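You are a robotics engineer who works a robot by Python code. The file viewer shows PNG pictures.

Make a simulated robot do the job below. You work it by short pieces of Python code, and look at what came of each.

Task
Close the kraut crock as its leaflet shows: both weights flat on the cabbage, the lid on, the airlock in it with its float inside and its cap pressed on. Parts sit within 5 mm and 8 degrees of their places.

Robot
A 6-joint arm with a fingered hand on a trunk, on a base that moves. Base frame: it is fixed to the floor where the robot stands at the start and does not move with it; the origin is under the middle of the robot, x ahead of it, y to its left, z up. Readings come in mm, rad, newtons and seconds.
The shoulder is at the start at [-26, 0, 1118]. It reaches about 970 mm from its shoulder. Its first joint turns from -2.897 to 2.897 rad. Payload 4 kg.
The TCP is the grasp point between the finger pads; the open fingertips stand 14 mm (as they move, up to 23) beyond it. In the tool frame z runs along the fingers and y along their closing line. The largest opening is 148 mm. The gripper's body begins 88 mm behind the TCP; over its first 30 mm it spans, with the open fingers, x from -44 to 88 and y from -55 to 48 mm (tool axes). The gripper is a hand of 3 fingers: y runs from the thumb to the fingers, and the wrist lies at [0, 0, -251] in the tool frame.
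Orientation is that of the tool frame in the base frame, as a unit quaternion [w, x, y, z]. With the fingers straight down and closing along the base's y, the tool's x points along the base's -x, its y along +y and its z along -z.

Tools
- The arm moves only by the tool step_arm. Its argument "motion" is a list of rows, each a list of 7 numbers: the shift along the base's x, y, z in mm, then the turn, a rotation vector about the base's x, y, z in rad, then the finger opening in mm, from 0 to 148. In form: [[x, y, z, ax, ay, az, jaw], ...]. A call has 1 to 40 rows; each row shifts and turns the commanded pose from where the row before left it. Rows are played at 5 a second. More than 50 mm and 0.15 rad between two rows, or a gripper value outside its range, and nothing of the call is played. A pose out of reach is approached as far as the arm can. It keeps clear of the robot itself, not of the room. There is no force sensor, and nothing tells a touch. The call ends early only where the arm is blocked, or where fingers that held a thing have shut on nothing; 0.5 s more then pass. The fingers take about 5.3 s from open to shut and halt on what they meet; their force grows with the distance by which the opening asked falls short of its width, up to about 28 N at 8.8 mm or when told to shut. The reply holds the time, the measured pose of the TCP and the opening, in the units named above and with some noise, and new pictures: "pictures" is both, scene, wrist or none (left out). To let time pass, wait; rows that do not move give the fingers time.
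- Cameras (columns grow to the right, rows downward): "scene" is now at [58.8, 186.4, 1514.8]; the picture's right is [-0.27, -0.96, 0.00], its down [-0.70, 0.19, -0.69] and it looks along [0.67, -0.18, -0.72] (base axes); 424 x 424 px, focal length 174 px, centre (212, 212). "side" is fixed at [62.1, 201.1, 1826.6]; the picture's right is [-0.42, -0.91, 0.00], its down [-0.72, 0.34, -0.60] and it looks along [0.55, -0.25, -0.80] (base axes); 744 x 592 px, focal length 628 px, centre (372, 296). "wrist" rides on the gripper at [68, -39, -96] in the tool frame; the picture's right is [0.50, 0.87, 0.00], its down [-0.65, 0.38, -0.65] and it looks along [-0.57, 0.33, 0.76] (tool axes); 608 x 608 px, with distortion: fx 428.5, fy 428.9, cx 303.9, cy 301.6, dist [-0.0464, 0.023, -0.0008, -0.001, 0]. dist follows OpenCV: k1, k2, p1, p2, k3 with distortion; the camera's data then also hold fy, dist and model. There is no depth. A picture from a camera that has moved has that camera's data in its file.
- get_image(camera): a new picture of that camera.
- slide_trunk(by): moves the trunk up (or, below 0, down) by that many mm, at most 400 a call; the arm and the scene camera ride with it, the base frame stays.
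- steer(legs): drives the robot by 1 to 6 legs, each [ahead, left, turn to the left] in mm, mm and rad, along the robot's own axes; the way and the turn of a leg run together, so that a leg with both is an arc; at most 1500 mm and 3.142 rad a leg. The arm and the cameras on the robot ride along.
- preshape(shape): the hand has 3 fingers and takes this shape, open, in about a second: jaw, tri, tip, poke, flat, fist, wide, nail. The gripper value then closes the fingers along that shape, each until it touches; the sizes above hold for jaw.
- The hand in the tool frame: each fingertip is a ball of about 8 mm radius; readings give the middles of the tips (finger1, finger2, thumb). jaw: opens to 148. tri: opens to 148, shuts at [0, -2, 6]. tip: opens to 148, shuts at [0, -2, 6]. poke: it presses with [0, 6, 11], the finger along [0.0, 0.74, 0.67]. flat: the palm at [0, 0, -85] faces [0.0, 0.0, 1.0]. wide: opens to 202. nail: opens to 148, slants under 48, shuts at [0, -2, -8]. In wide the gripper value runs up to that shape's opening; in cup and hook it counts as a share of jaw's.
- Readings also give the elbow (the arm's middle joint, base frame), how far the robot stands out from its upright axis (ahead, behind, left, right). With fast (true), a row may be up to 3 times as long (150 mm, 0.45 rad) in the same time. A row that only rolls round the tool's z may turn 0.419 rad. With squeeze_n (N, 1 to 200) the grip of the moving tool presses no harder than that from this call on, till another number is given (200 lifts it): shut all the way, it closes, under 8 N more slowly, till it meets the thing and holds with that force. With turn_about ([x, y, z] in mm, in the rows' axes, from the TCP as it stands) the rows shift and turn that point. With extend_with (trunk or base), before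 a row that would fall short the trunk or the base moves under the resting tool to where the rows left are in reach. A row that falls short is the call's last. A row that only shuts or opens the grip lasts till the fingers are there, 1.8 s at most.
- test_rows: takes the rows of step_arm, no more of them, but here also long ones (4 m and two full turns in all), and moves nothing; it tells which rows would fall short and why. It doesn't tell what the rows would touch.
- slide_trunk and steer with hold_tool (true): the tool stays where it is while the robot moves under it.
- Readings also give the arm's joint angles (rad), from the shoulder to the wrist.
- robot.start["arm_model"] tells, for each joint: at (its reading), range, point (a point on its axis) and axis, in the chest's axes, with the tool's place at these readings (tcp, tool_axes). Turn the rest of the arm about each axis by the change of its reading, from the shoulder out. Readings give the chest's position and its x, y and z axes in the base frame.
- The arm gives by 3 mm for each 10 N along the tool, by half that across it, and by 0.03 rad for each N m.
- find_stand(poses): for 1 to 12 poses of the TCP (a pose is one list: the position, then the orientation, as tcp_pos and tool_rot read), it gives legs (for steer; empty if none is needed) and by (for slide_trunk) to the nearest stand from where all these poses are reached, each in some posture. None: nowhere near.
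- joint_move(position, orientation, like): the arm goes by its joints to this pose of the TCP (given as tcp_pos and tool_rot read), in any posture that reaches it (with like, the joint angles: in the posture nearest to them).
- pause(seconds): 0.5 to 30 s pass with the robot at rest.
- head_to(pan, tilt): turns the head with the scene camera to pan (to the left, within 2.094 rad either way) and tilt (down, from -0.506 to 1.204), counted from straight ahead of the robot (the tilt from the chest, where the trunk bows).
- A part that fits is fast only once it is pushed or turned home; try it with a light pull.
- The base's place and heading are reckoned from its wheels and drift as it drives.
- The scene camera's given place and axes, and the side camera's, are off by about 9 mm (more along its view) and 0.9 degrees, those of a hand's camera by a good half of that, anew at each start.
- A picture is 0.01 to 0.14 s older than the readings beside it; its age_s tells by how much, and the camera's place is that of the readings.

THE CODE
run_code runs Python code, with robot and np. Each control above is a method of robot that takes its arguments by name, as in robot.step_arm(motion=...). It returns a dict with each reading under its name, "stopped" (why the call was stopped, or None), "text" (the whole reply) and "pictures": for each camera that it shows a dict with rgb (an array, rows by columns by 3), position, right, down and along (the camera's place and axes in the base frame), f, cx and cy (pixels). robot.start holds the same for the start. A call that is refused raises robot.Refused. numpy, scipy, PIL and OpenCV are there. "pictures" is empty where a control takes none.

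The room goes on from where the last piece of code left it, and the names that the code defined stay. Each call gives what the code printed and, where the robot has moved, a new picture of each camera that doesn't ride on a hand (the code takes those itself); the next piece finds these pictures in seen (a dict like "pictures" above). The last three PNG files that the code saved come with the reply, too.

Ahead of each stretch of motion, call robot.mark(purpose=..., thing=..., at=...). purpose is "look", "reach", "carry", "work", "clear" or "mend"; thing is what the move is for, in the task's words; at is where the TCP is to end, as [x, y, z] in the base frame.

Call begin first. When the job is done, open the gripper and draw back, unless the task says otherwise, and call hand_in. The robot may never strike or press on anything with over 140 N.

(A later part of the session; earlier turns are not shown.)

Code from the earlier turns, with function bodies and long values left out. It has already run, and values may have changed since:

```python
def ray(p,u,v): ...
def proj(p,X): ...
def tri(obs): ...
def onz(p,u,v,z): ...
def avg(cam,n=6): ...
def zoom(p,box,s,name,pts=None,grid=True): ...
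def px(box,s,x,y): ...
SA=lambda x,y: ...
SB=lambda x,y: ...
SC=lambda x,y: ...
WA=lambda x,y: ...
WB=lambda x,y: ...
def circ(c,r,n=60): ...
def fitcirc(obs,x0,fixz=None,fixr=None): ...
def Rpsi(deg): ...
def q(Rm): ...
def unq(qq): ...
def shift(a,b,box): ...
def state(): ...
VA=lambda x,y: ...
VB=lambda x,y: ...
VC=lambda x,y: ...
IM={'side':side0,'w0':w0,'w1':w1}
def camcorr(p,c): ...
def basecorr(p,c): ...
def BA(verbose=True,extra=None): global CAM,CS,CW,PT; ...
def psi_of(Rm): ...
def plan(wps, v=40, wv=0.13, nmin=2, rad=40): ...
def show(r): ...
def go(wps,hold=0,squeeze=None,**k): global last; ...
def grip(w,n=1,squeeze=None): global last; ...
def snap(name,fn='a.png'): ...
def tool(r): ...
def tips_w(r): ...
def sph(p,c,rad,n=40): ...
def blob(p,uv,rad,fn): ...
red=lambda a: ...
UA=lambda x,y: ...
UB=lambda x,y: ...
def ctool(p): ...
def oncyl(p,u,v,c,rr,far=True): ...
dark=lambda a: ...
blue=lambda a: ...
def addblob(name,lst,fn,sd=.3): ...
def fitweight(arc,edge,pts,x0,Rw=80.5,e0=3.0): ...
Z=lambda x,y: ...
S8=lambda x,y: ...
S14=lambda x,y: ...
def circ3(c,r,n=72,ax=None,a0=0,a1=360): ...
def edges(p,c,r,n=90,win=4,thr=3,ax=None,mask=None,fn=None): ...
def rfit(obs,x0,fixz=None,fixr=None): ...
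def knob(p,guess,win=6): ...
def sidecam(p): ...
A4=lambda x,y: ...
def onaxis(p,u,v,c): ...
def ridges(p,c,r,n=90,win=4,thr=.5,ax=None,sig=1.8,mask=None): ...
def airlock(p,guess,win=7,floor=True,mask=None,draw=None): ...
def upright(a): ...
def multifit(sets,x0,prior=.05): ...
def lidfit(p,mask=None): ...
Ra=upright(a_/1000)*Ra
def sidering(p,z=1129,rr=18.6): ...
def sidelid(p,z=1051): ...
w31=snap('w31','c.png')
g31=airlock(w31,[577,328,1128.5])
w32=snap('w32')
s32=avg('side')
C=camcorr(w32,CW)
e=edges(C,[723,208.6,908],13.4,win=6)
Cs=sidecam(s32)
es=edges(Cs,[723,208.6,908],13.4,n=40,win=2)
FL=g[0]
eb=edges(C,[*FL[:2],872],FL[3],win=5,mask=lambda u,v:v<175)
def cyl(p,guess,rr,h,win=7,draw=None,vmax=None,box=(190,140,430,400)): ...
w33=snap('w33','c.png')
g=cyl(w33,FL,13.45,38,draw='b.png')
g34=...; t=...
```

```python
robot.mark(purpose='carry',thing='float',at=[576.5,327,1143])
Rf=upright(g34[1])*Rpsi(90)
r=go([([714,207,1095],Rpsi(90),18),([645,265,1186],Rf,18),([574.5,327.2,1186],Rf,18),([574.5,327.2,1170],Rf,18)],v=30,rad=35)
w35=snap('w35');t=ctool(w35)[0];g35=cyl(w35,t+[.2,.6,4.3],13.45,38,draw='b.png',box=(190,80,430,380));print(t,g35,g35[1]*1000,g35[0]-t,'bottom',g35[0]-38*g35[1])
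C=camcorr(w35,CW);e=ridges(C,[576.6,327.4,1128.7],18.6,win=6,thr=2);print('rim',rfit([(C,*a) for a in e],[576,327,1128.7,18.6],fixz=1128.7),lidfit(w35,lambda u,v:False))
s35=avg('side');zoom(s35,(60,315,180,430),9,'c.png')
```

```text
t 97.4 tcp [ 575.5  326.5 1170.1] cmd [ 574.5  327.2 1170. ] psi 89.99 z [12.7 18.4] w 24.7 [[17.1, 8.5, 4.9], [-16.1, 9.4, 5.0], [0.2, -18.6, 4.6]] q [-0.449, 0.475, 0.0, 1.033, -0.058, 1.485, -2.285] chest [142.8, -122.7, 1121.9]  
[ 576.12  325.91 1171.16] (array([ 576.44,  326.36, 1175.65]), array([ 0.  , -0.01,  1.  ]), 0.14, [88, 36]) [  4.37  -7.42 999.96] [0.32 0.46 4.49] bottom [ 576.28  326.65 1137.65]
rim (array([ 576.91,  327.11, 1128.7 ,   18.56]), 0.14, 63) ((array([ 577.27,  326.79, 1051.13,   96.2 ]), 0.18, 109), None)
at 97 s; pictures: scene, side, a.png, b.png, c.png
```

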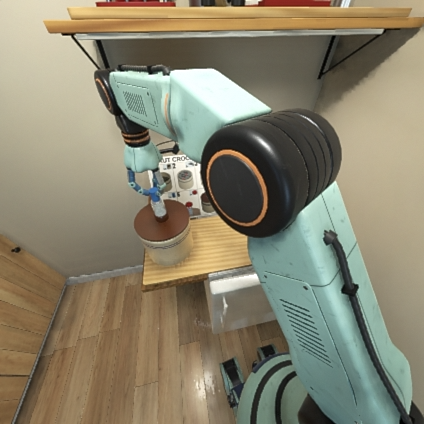

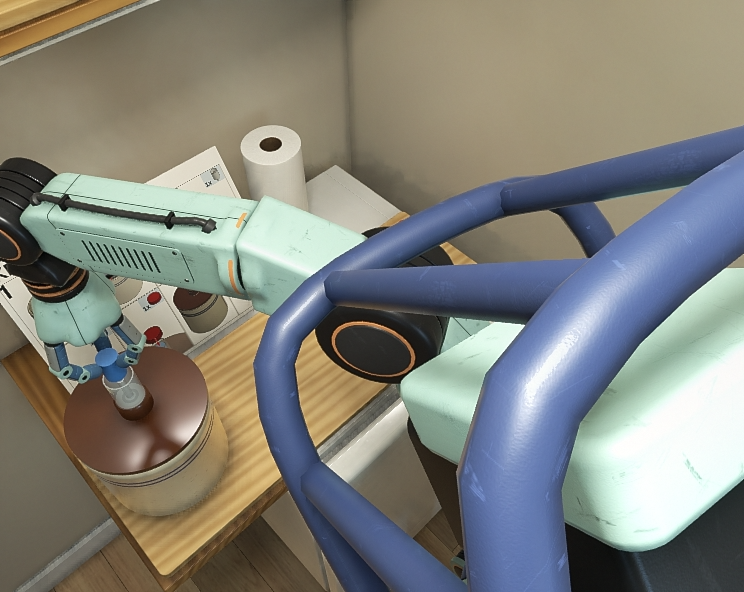

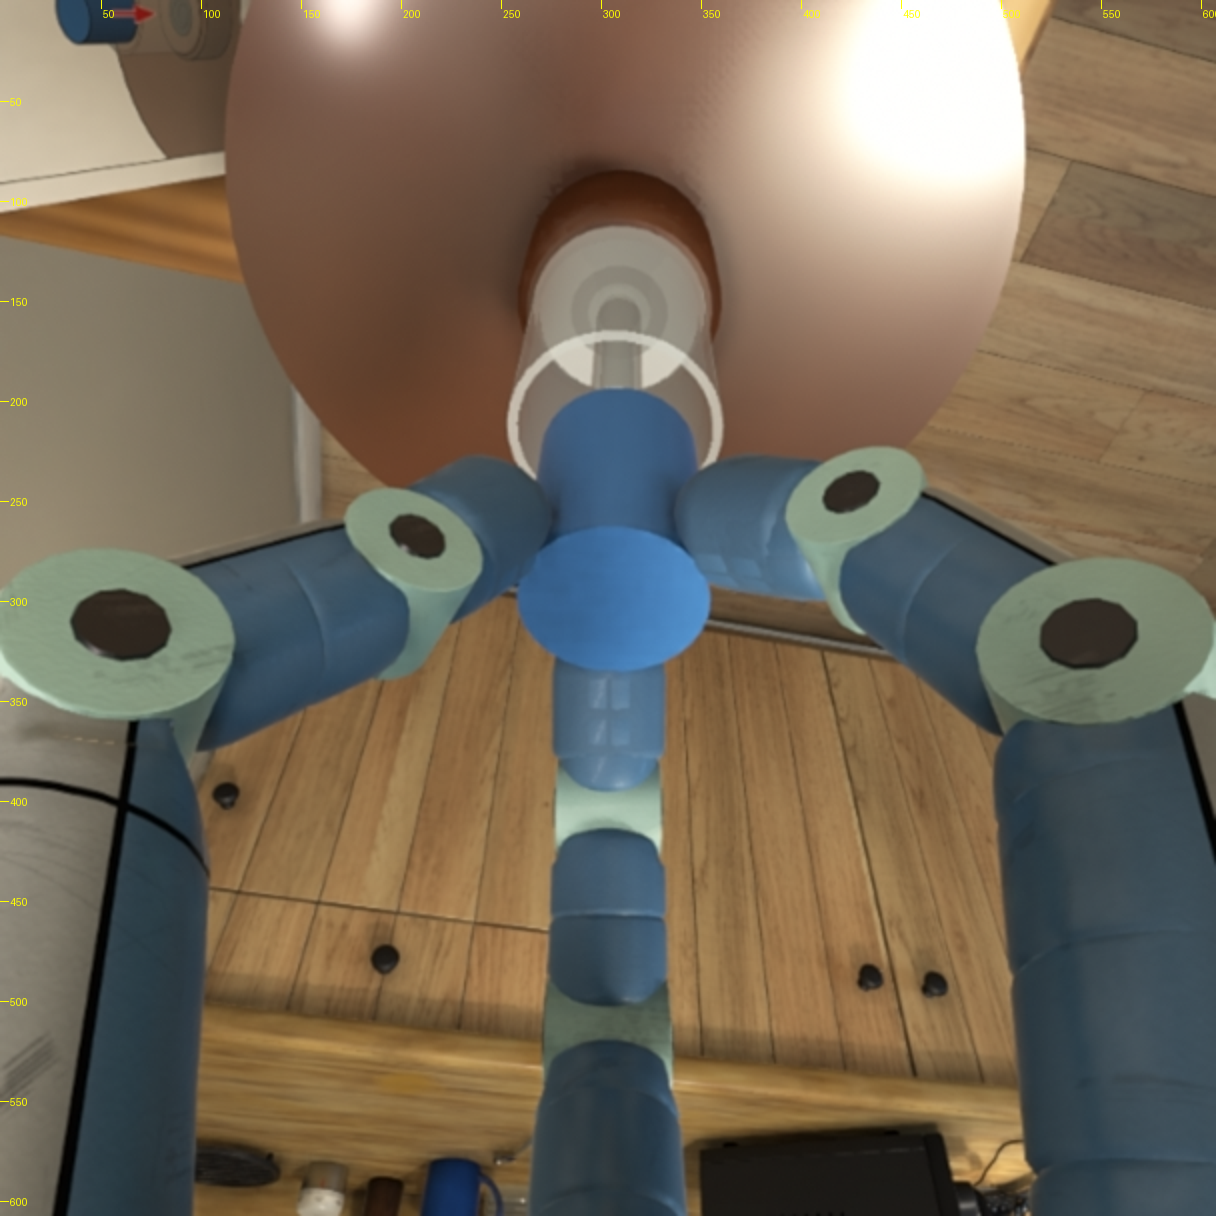

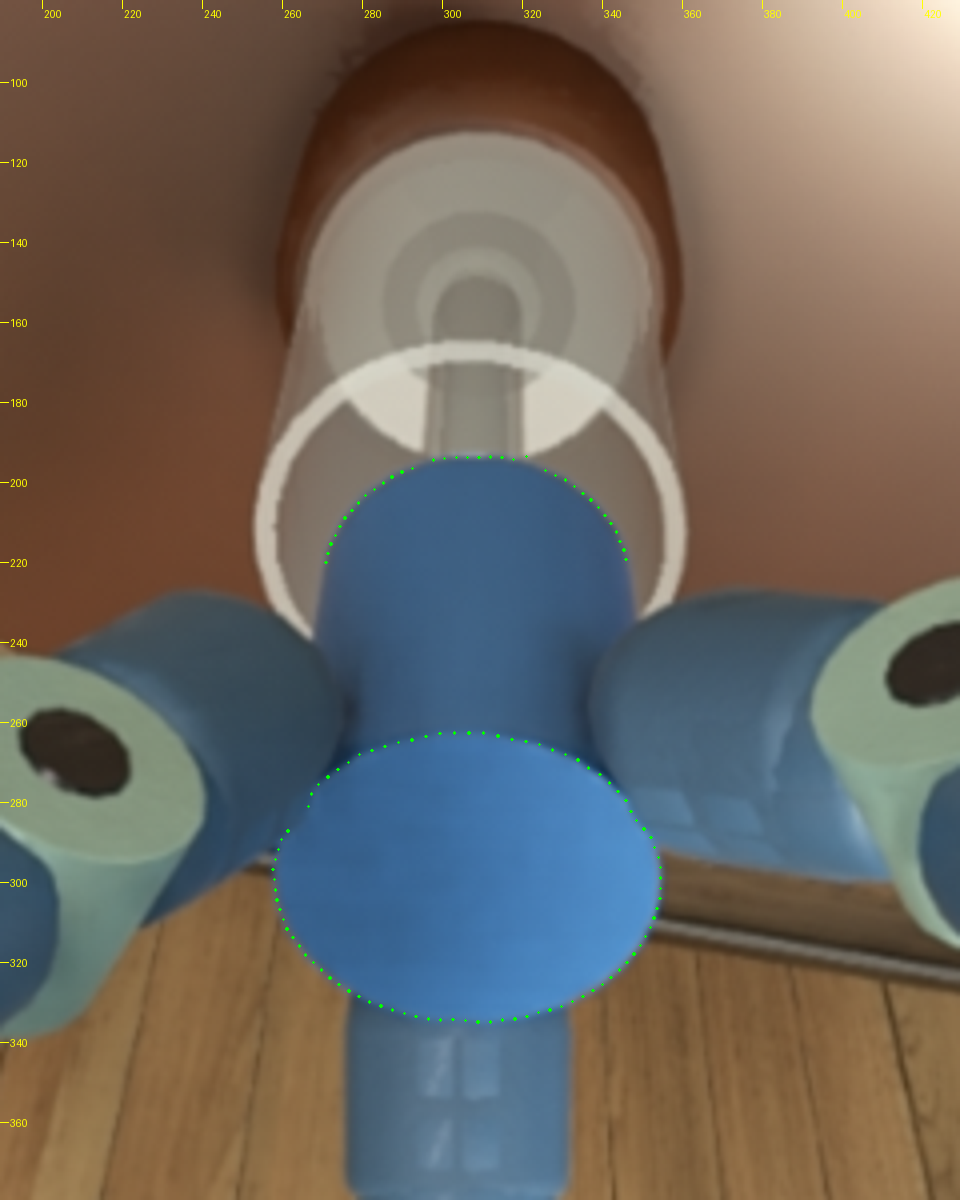

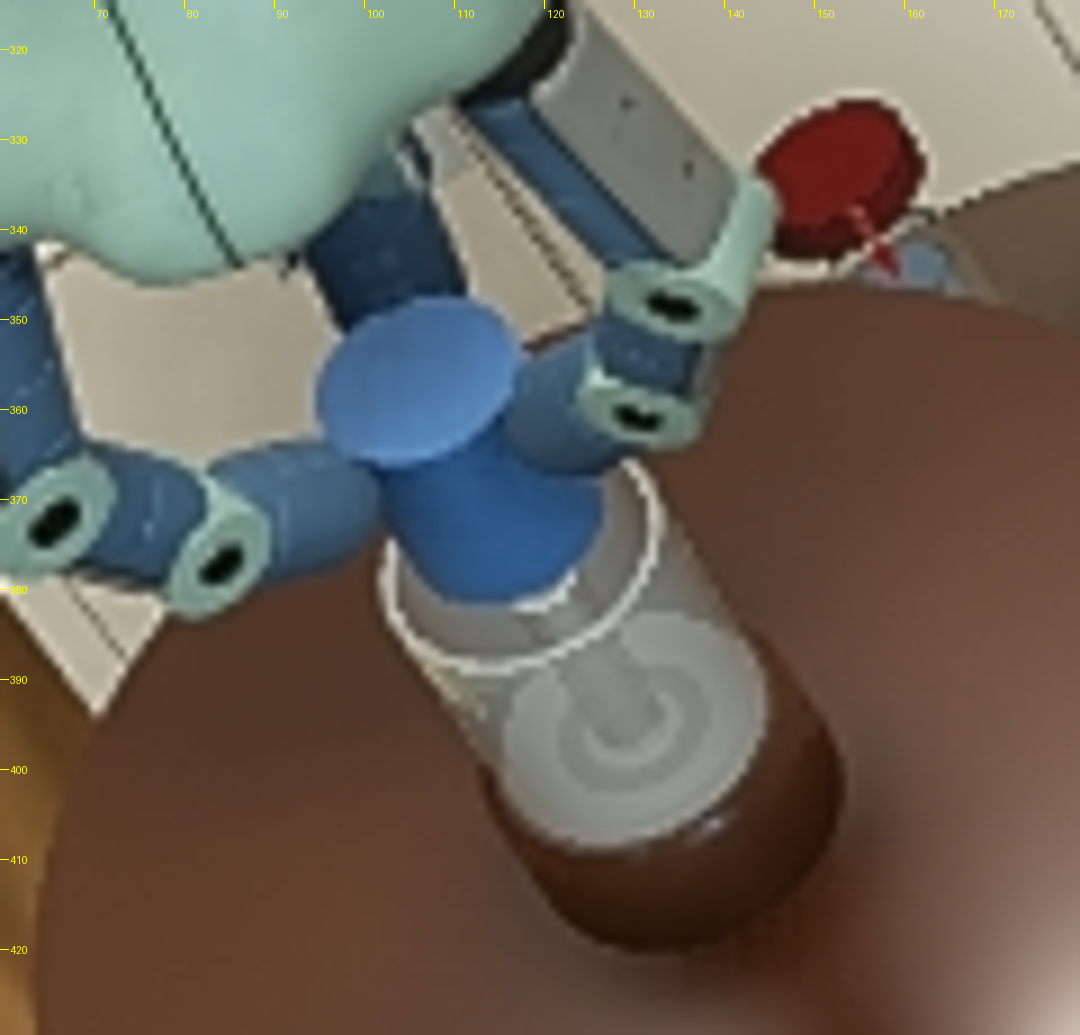

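```python
r=go([([575.0,327.7,1141.5],Rf,18)],v=8)
w36=snap('w36','c.png');t=ctool(w36)[0];g36=cyl(w36,t+[.3,.5,4.4],13.45,38);print(t,g36,g36[0]-t)
if np.linalg.norm(g36[0][:2]-[576.9,327.1])<2.5 and g36[0][2]<1149.5:
    robot.mark(purpose='clear',thing='float',at=[576.5,327,1180])
    r=grip(38,1)
    w37=snap('w37');s37=avg('side');zoom(s37,(60,315,180,430),9,'b.png')
```

```text
t 98.9 tcp [ 575.8  327.4 1141.5] cmd [ 575.   327.7 1141.5] psi 89.99 z [12.7 18.4] w 25.4 [[15.8, 9.6, 5.5], [-16.8, 9.1, 5.5], [-0.1, -17.8, 4.7]] q [-0.443, 0.476, 0.0, 1.114, -0.056, 1.403, -2.285] chest [142.8, -122.7, 1121.9]  
[ 578.48  325.87 1140.75] (array([ 578.53,  326.52, 1145.35]), array([-0.01,  0.  ,  1.  ]), 0.12, [85, 35]) [0.05 0.65 4.6 ]
t 100.0 tcp [ 575.8  327.4 1141.7] cmd [ 575.   327.7 1141.5] psi 89.99 z [12.7 18.4] w 39.1 [[22.3, 13.3, 5.1], [-23.1, 12.9, 5.7], [-0.2, -26.1, 5.3]] q [-0.443, 0.476, 0.0, 1.114, -0.056, 1.403, -2.285] chest [142.8, -122.7, 1121.9]
at 100 s; pictures: scene, side, c.png, a.png, b.png
```

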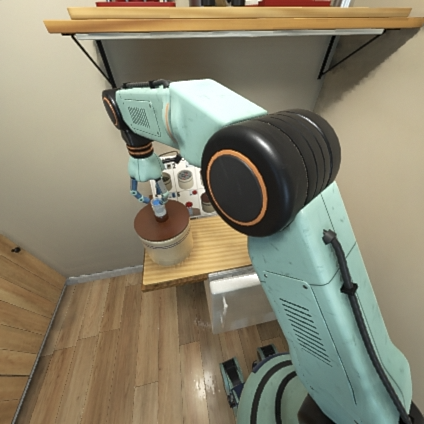

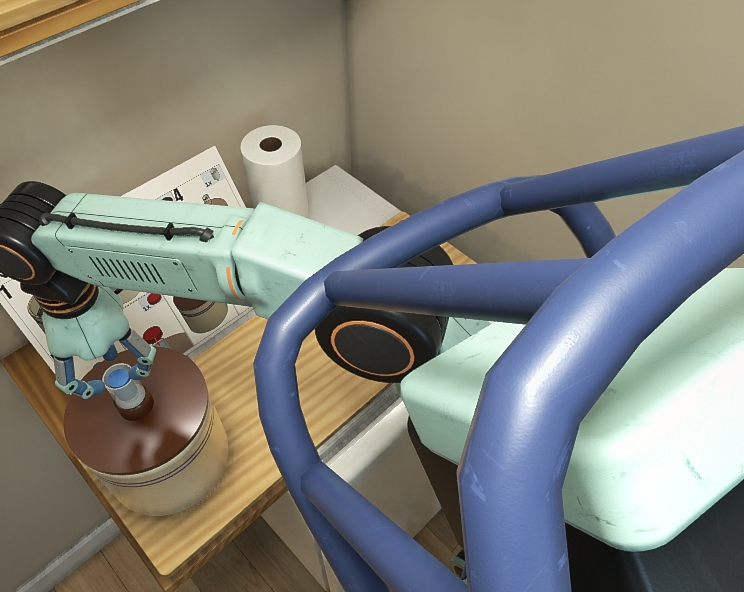

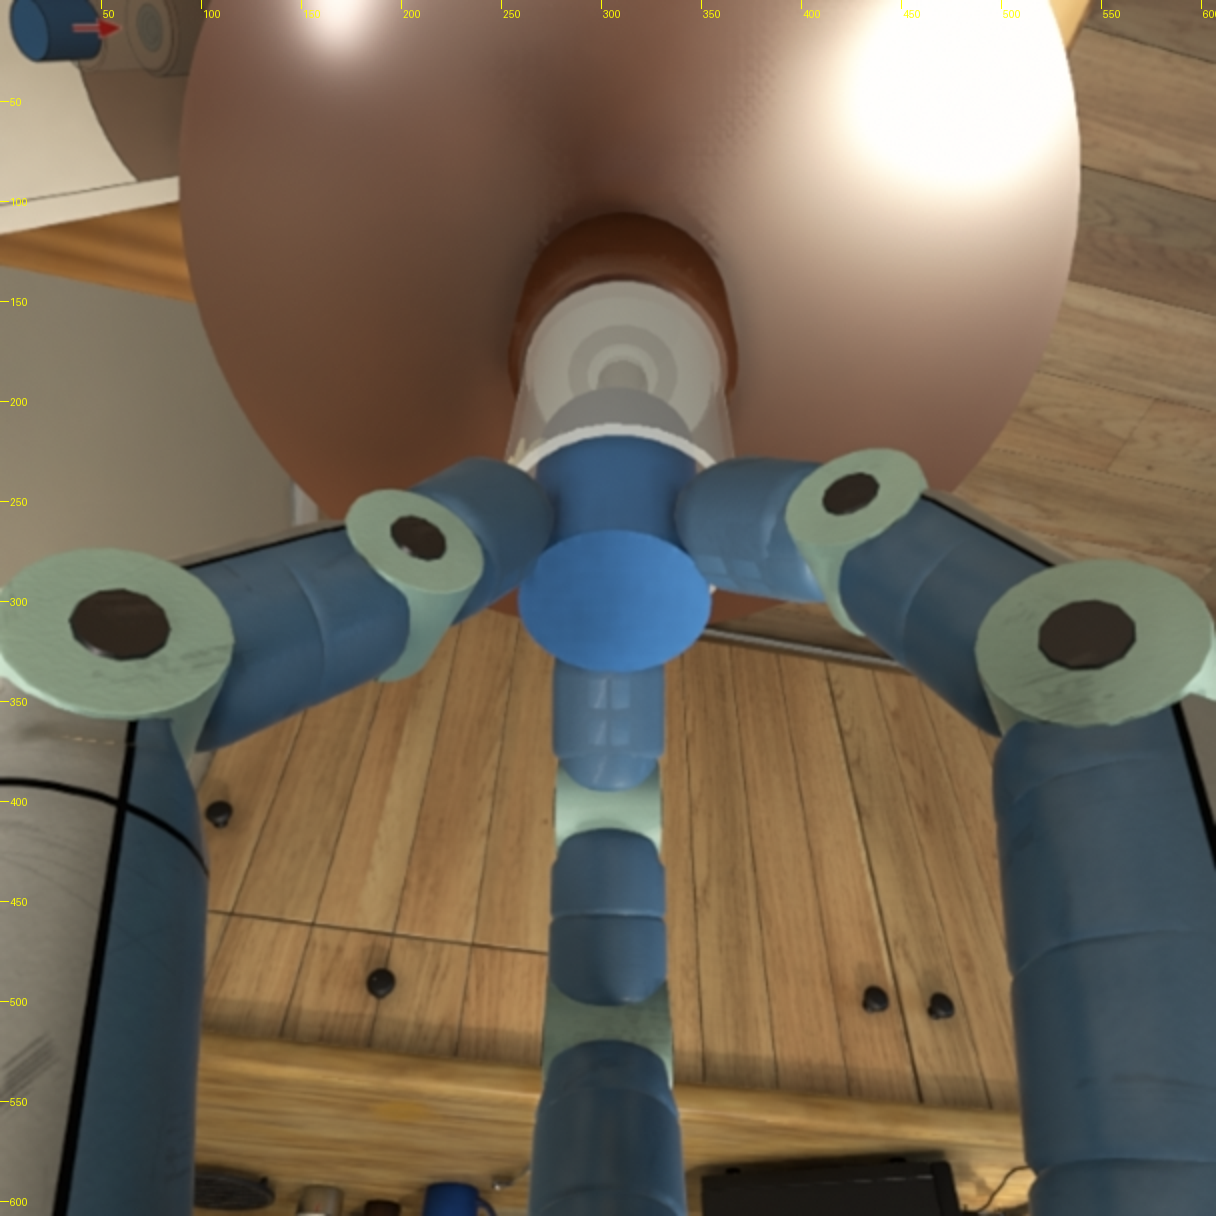

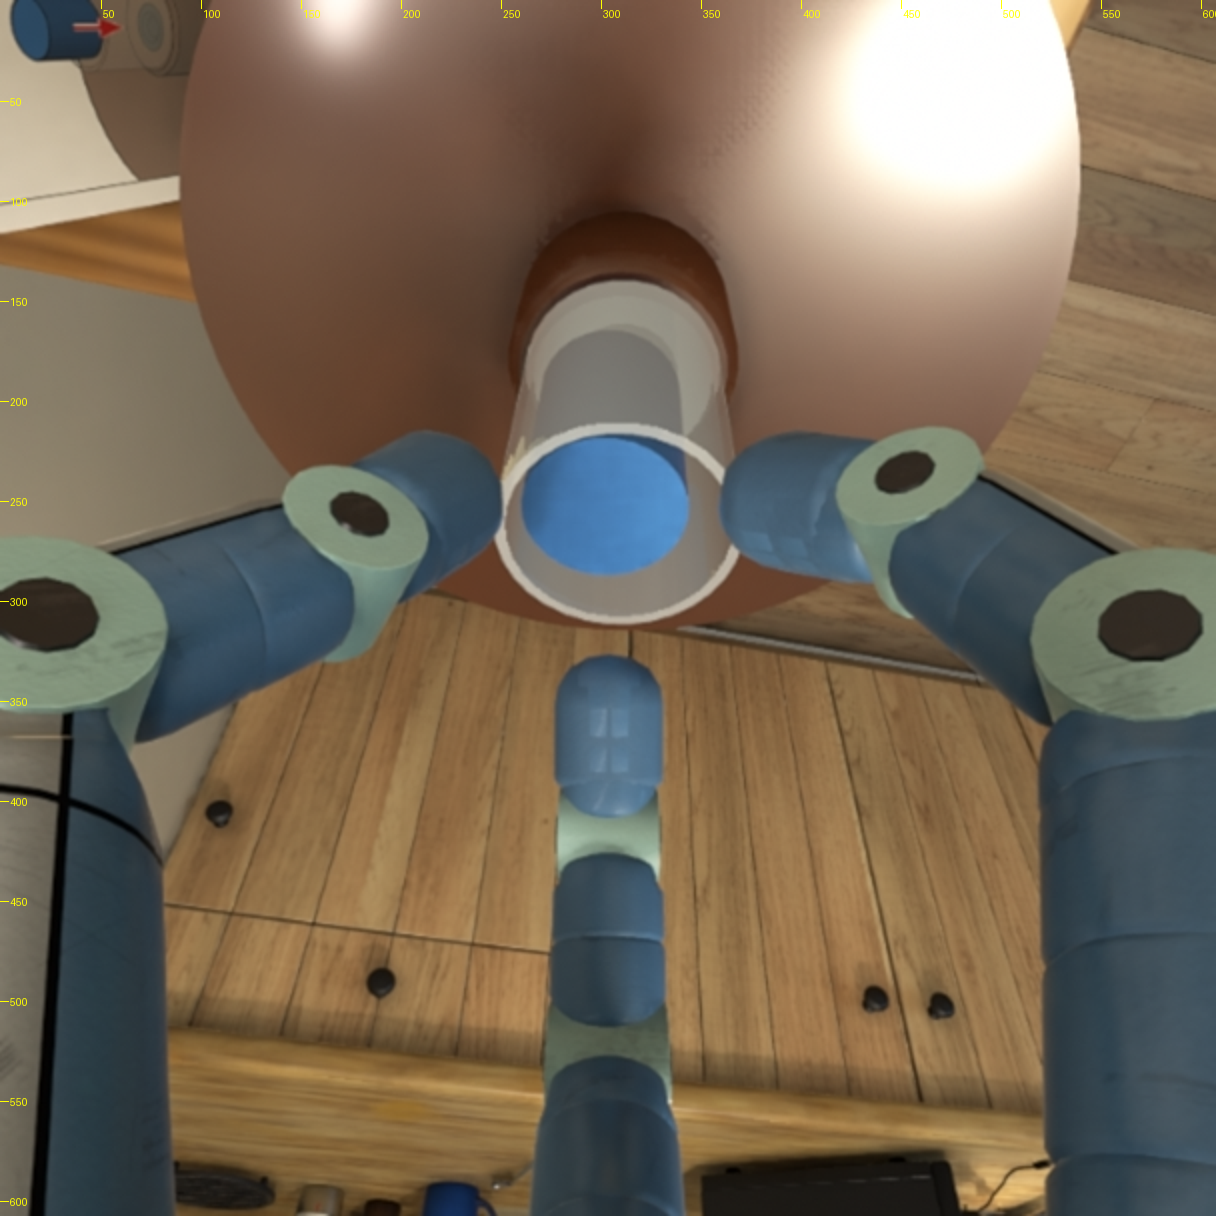

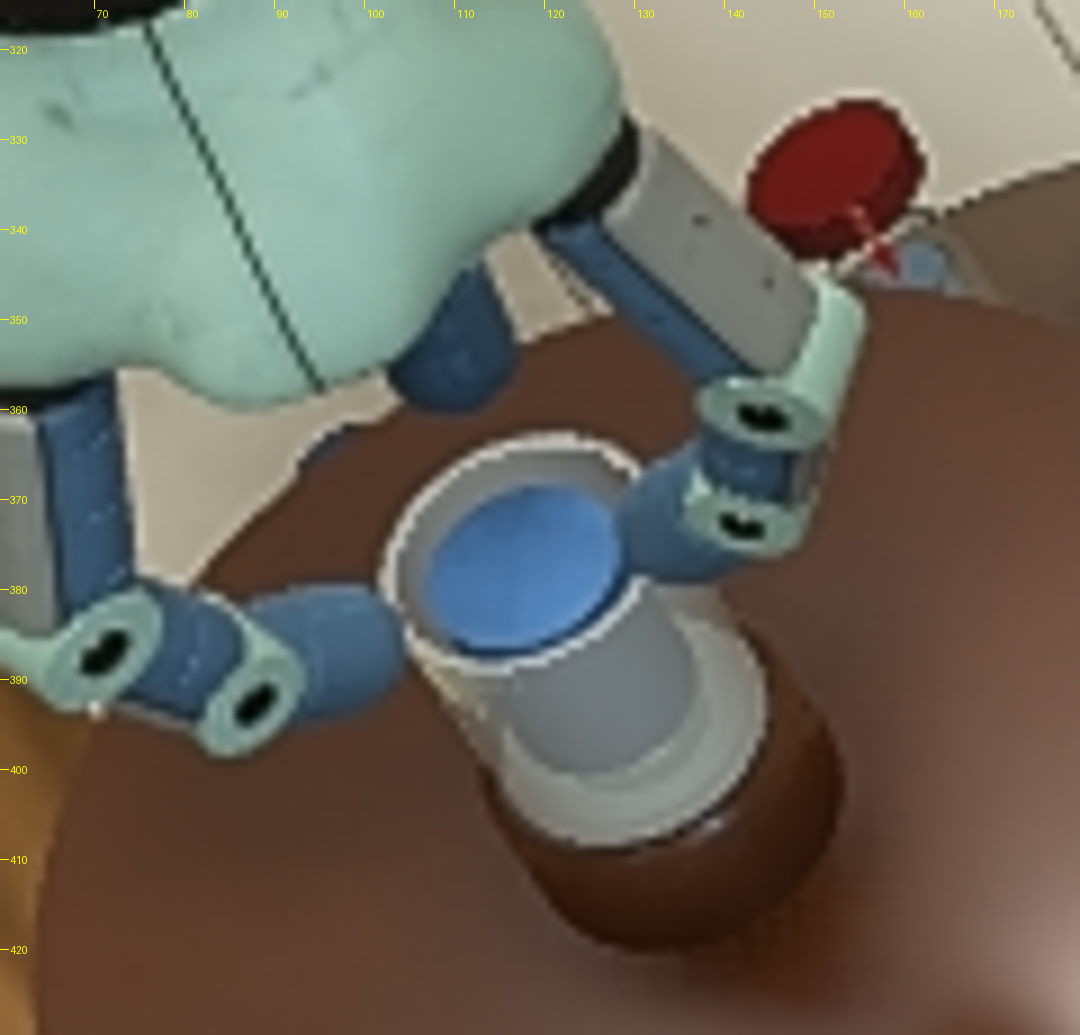

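```python
C=camcorr(w37,CW);e=ridges(C,[577.6,326.6,1128],18.6,win=6,thr=2);gr=rfit([(C,*a) for a in e],[576,327,1128.7,18.6],fixr=18.6);print('rim',gr)
g=cyl(w37,onz(C,302,254,gr[0][2]-5.5),13.45,38,win=5);print('float',g,g[1]*1000,g[0]-gr[0][:3])
robot.mark(purpose='reach',thing='cap',at=[854.5,-248.5,884])
wp=[([578,320,1172],Rpsi(88),44),([650,170,1150],Rpsi(66),58),([848,-245,985],Rpsi(10),62),([851.5,-248,918],Rpsi(10),62)]
rows,_=plan(wp,v=36,rad=36);tx=robot.test_rows(motion=rows)['text'];print(tx)
if tx.startswith('every row'):
    r=go(wp,v=36,rad=36)
    w38=snap('w38');print(ctool(w38)[0]);s38=avg('side');zoom(s38,(60,315,180,430),9,'b.png')
```

```text
rim (array([ 578.  ,  326.97, 1127.72,   18.6 ]), 0.13, 81)
float (array([ 580.33,  327.68, 1122.48]), array([ 0.01, -0.01,  1.  ]), 0.13, [86, 38]) [  6.59  -8.   999.95] [ 2.33  0.7  -5.24]
every row is in reach
fingertips at the last pose, as now bent (base frame): [[828.0, -240.0, 914.0], [874.0, -232.0, 913.0], [858.0, -274.0, 914.0]]
t 105.1 tcp [ 853.  -248.3  918.3] cmd [ 851.5 -248.   918. ] psi 10.10 z [1.8 2.2] w 62.4 [[33.2, 18.9, 6.1], [-32.8, 18.5, 5.3], [-0.6, -38.6, 4.5]] q [0.618, 1.033, 0.0, 0.73, 0.087, 1.265, -1.979] chest [142.7, -122.7, 1121.9]  
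[ 853.35 -248.56  919.28]
at 105 s; pictures: scene, side, a.png, b.png
```

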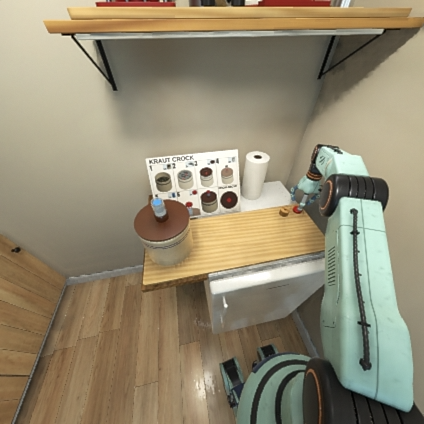

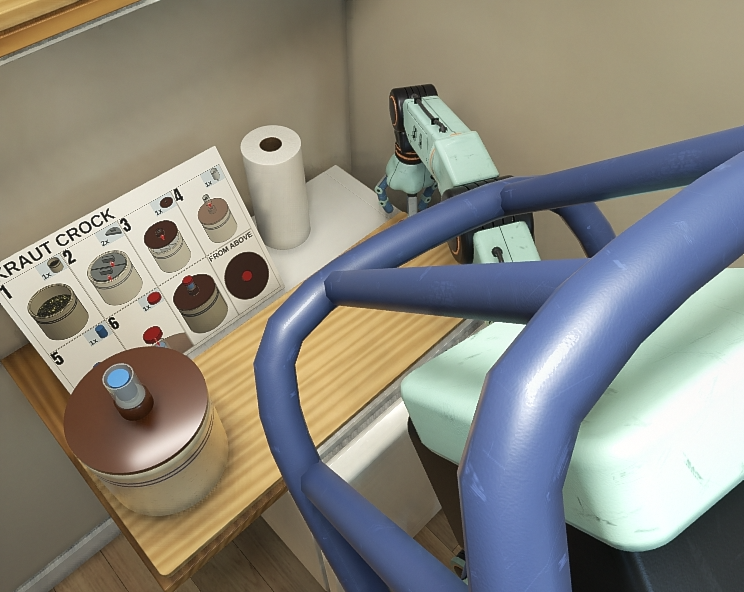

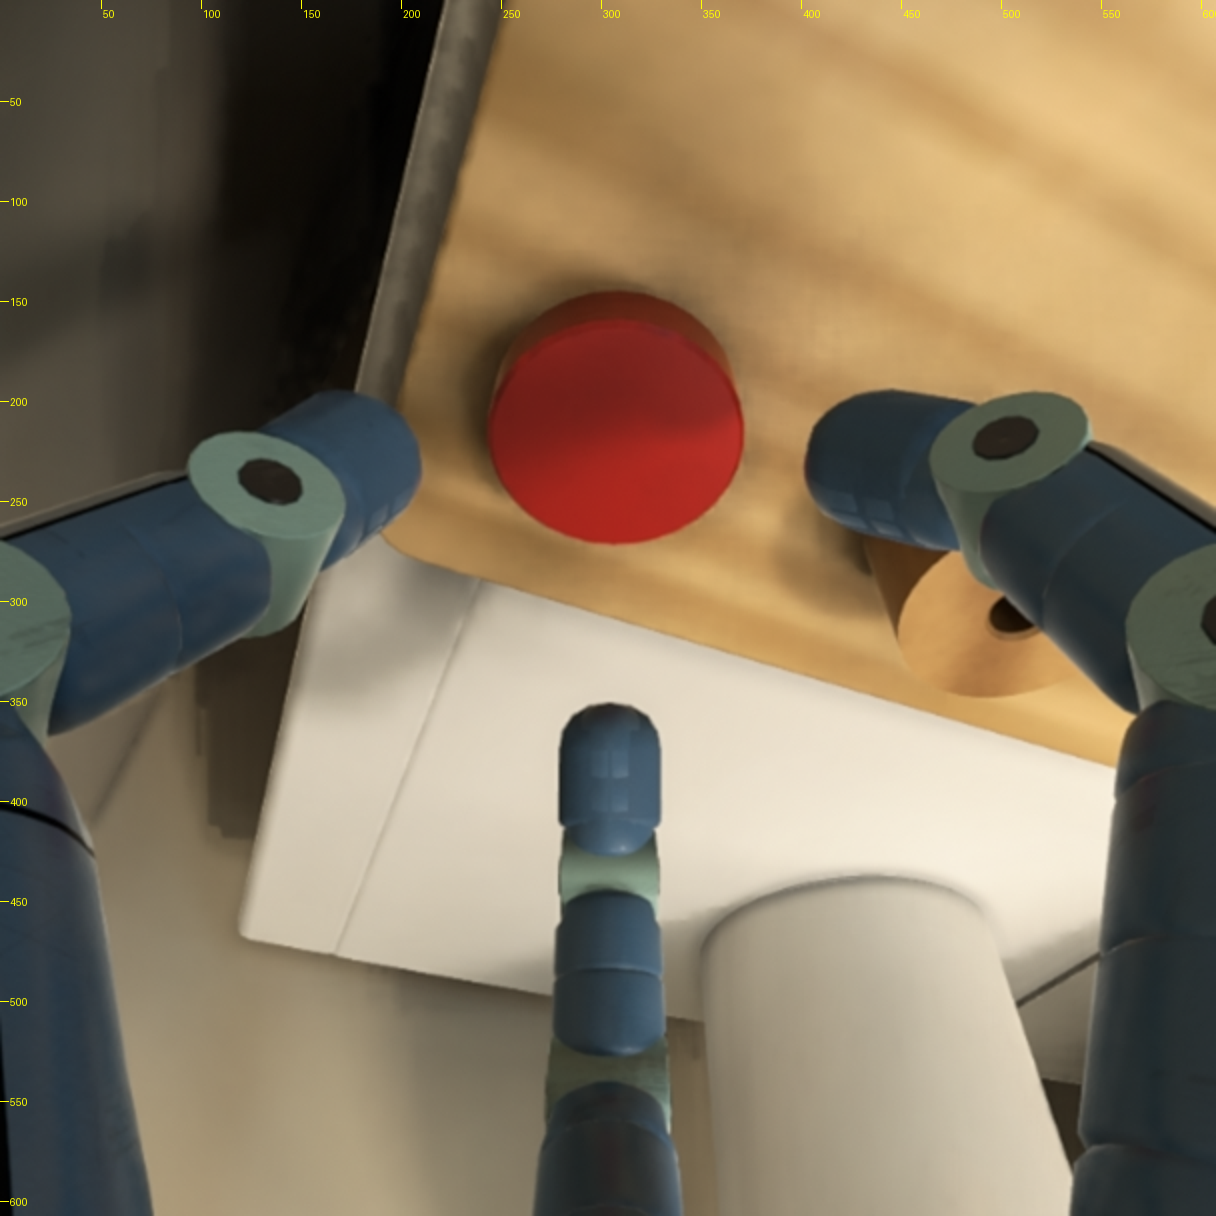

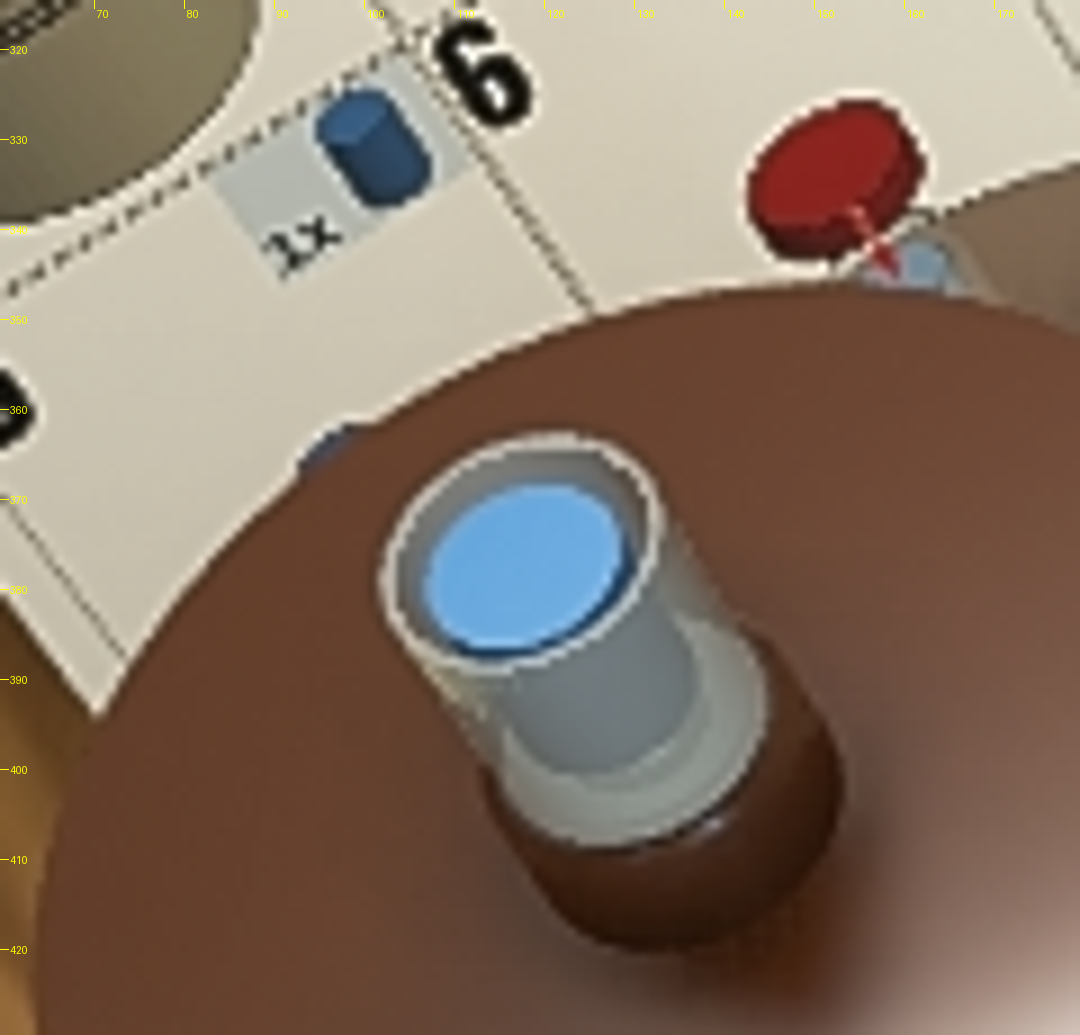

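```python
print(sidering(s32),sidering(s38),shift(s32,s38,(110,396,156,426)))
C=camcorr(w38,CW)
e=edges(C,[854.5,-248.5,883],22.3,win=6,thr=2,mask=lambda u,v:v>205)
for z in (882,883,884):print(rfit([(C,*a) for a in e],[854,-248,z,22],fixz=z))
eb=edges(C,[854.5,-248.5,871],22.3,win=6,thr=2,mask=lambda u,v:v<185)
for z in (870,871,872):print(rfit([(C,*a) for a in eb],[854,-248,z,22],fixz=z))
ob=[(C,*a) for a in e]
for k in ['w23','w24','w26']:
    Ck=camcorr(IM[k],CW);ob+=[(Ck,*a) for a in edges(Ck,[854.5,-248.5,883],22.3,win=4,mask=lambda u,v:u<190)]
Ck=CAM['w2'];ob+=[(Ck,*a) for a in edges(Ck,[854.5,-248.5,883],22.3,win=4,mask=lambda u,v:v>325)]
print(rfit(ob,[854,-248,883,22]))
zoom(w38,(230,130,390,290),6,'a.png',e+eb)
```

```text
[ 574.87  325.57 1130.83] [ 574.86  325.59 1130.61] [-0.11 -0.72]
(array([ 852.89, -249.26,  882.  ,   22.5 ]), 0.17, 56)
(array([ 852.44, -249.65,  883.  ,   22.33]), 0.17, 56)
(array([ 851.99, -250.04,  884.  ,   22.16]), 0.17, 56)
(array([ 853.11, -249.12,  870.  ,   22.59]), 0.05, 17)
(array([ 852.7 , -249.48,  871.  ,   22.43]), 0.05, 17)
(array([ 852.29, -249.84,  872.  ,   22.27]), 0.05, 17)
(array([ 854.7 , -248.29,  880.98,   22.32]), 0.96, 185)
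at 105 s; pictures: a.png
```

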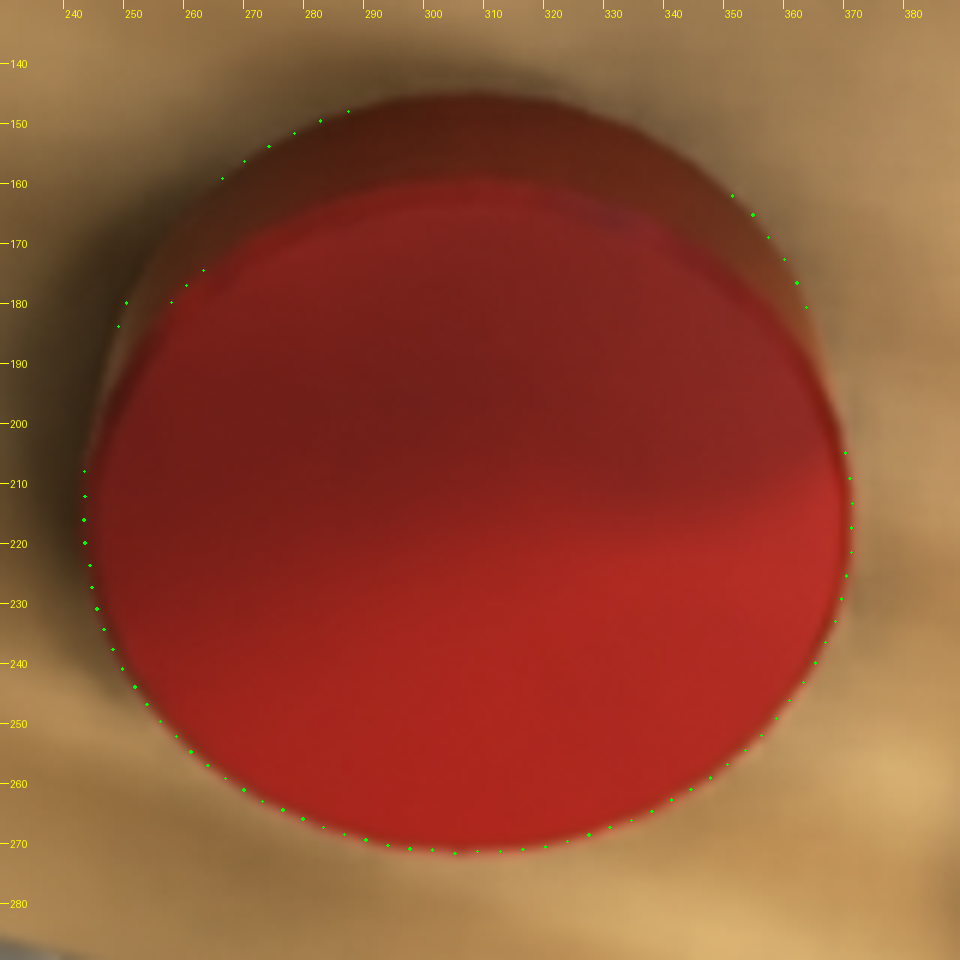

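```python
def capfit(p,guess,win=7,draw=None,box=(190,140,430,400)):
    C=camcorr(p,CW);x=np.array(guess[:3],float);a=np.array([0,0,1.])
    for w_ in (win,4,2.5):
        ax=[-a[1],a[0]];vb=proj(C,x-11.5*a)[0][1];vt=proj(C,x)[0][1]
        sets=[(C,edges(C,x,22.4,n=140,win=w_,ax=ax,thr=2),0,22.4),(C,edges(C,x-11.5*a,22.4,n=140,win=w_,ax=ax,thr=2,mask=lambda u,v:v<vb-25),-11.5,22.4)]
        x,a,e=multifit(sets,x);a=a/1000
    if draw: zoom(p,box,4,draw,sets[0][1]+sets[1][1])
    return x,a,e,[len(s_[1]) for s_ in sets]
r=go([([850.7,-249.1,882.3],Rpsi(10),58)],v=10)
w39=snap('w39','c.png');t=ctool(w39)[0];g39=capfit(w39,[852.7,-249.5,882.5],draw='b.png');print(t,g39,g39[1]*1000,g39[0]-t)
g=g39
if g[2]<.6 and g[3][0]>80 and np.linalg.norm(g[0][:2]-t[:2])<2 and g[0][2]-t[2]>-2:
    r=grip(34,2,squeeze=12)
    w40=snap('w40');t=ctool(w40)[0];g40=capfit(w40,g[0],draw='b.png');print(t,g40,g40[1]*1000,g40[0]-t)
```

```text
t 106.5 tcp [ 853.1 -249.9  882.8] cmd [ 850.7 -249.1  882.3] psi 10.10 z [2.  0.2] w 57.9 [[33.2, 18.9, 6.1], [-32.0, 18.6, 6.1], [-0.1, -37.0, 6.7]] q [0.614, 1.073, 0.0, 0.754, 0.089, 1.203, -1.983] chest [142.8, -122.7, 1121.9]  
[ 853.06 -250.09  884.88] (array([ 853.05, -249.73,  884.28]), array([0., 0., 1.]), 0.31, [136, 50]) [   0.36    2.68 1000.  ] [-0.01  0.36 -0.6 ]
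t 107.9 tcp [ 853.2 -250.   883. ] cmd [ 850.7 -249.1  882.3] psi 10.10 z [2.  0.2] w 40.4 [[23.9, 14.1, 6.2], [-24.2, 13.6, 5.9], [0.5, -27.1, 5.8]] q [0.614, 1.072, 0.0, 0.754, 0.089, 1.201, -1.983] chest [142.8, -122.7, 1121.9]  
[ 853.01 -250.21  885.  ] (array([ 854.28, -250.39,  884.99]), array([0.01, 0.  , 1.  ]), 0.31, [124, 42]) [ 14.05   1.3  999.9 ] [ 1.28 -0.18 -0.01]
at 108 s; pictures: scene, side, c.png, a.png, b.png
```

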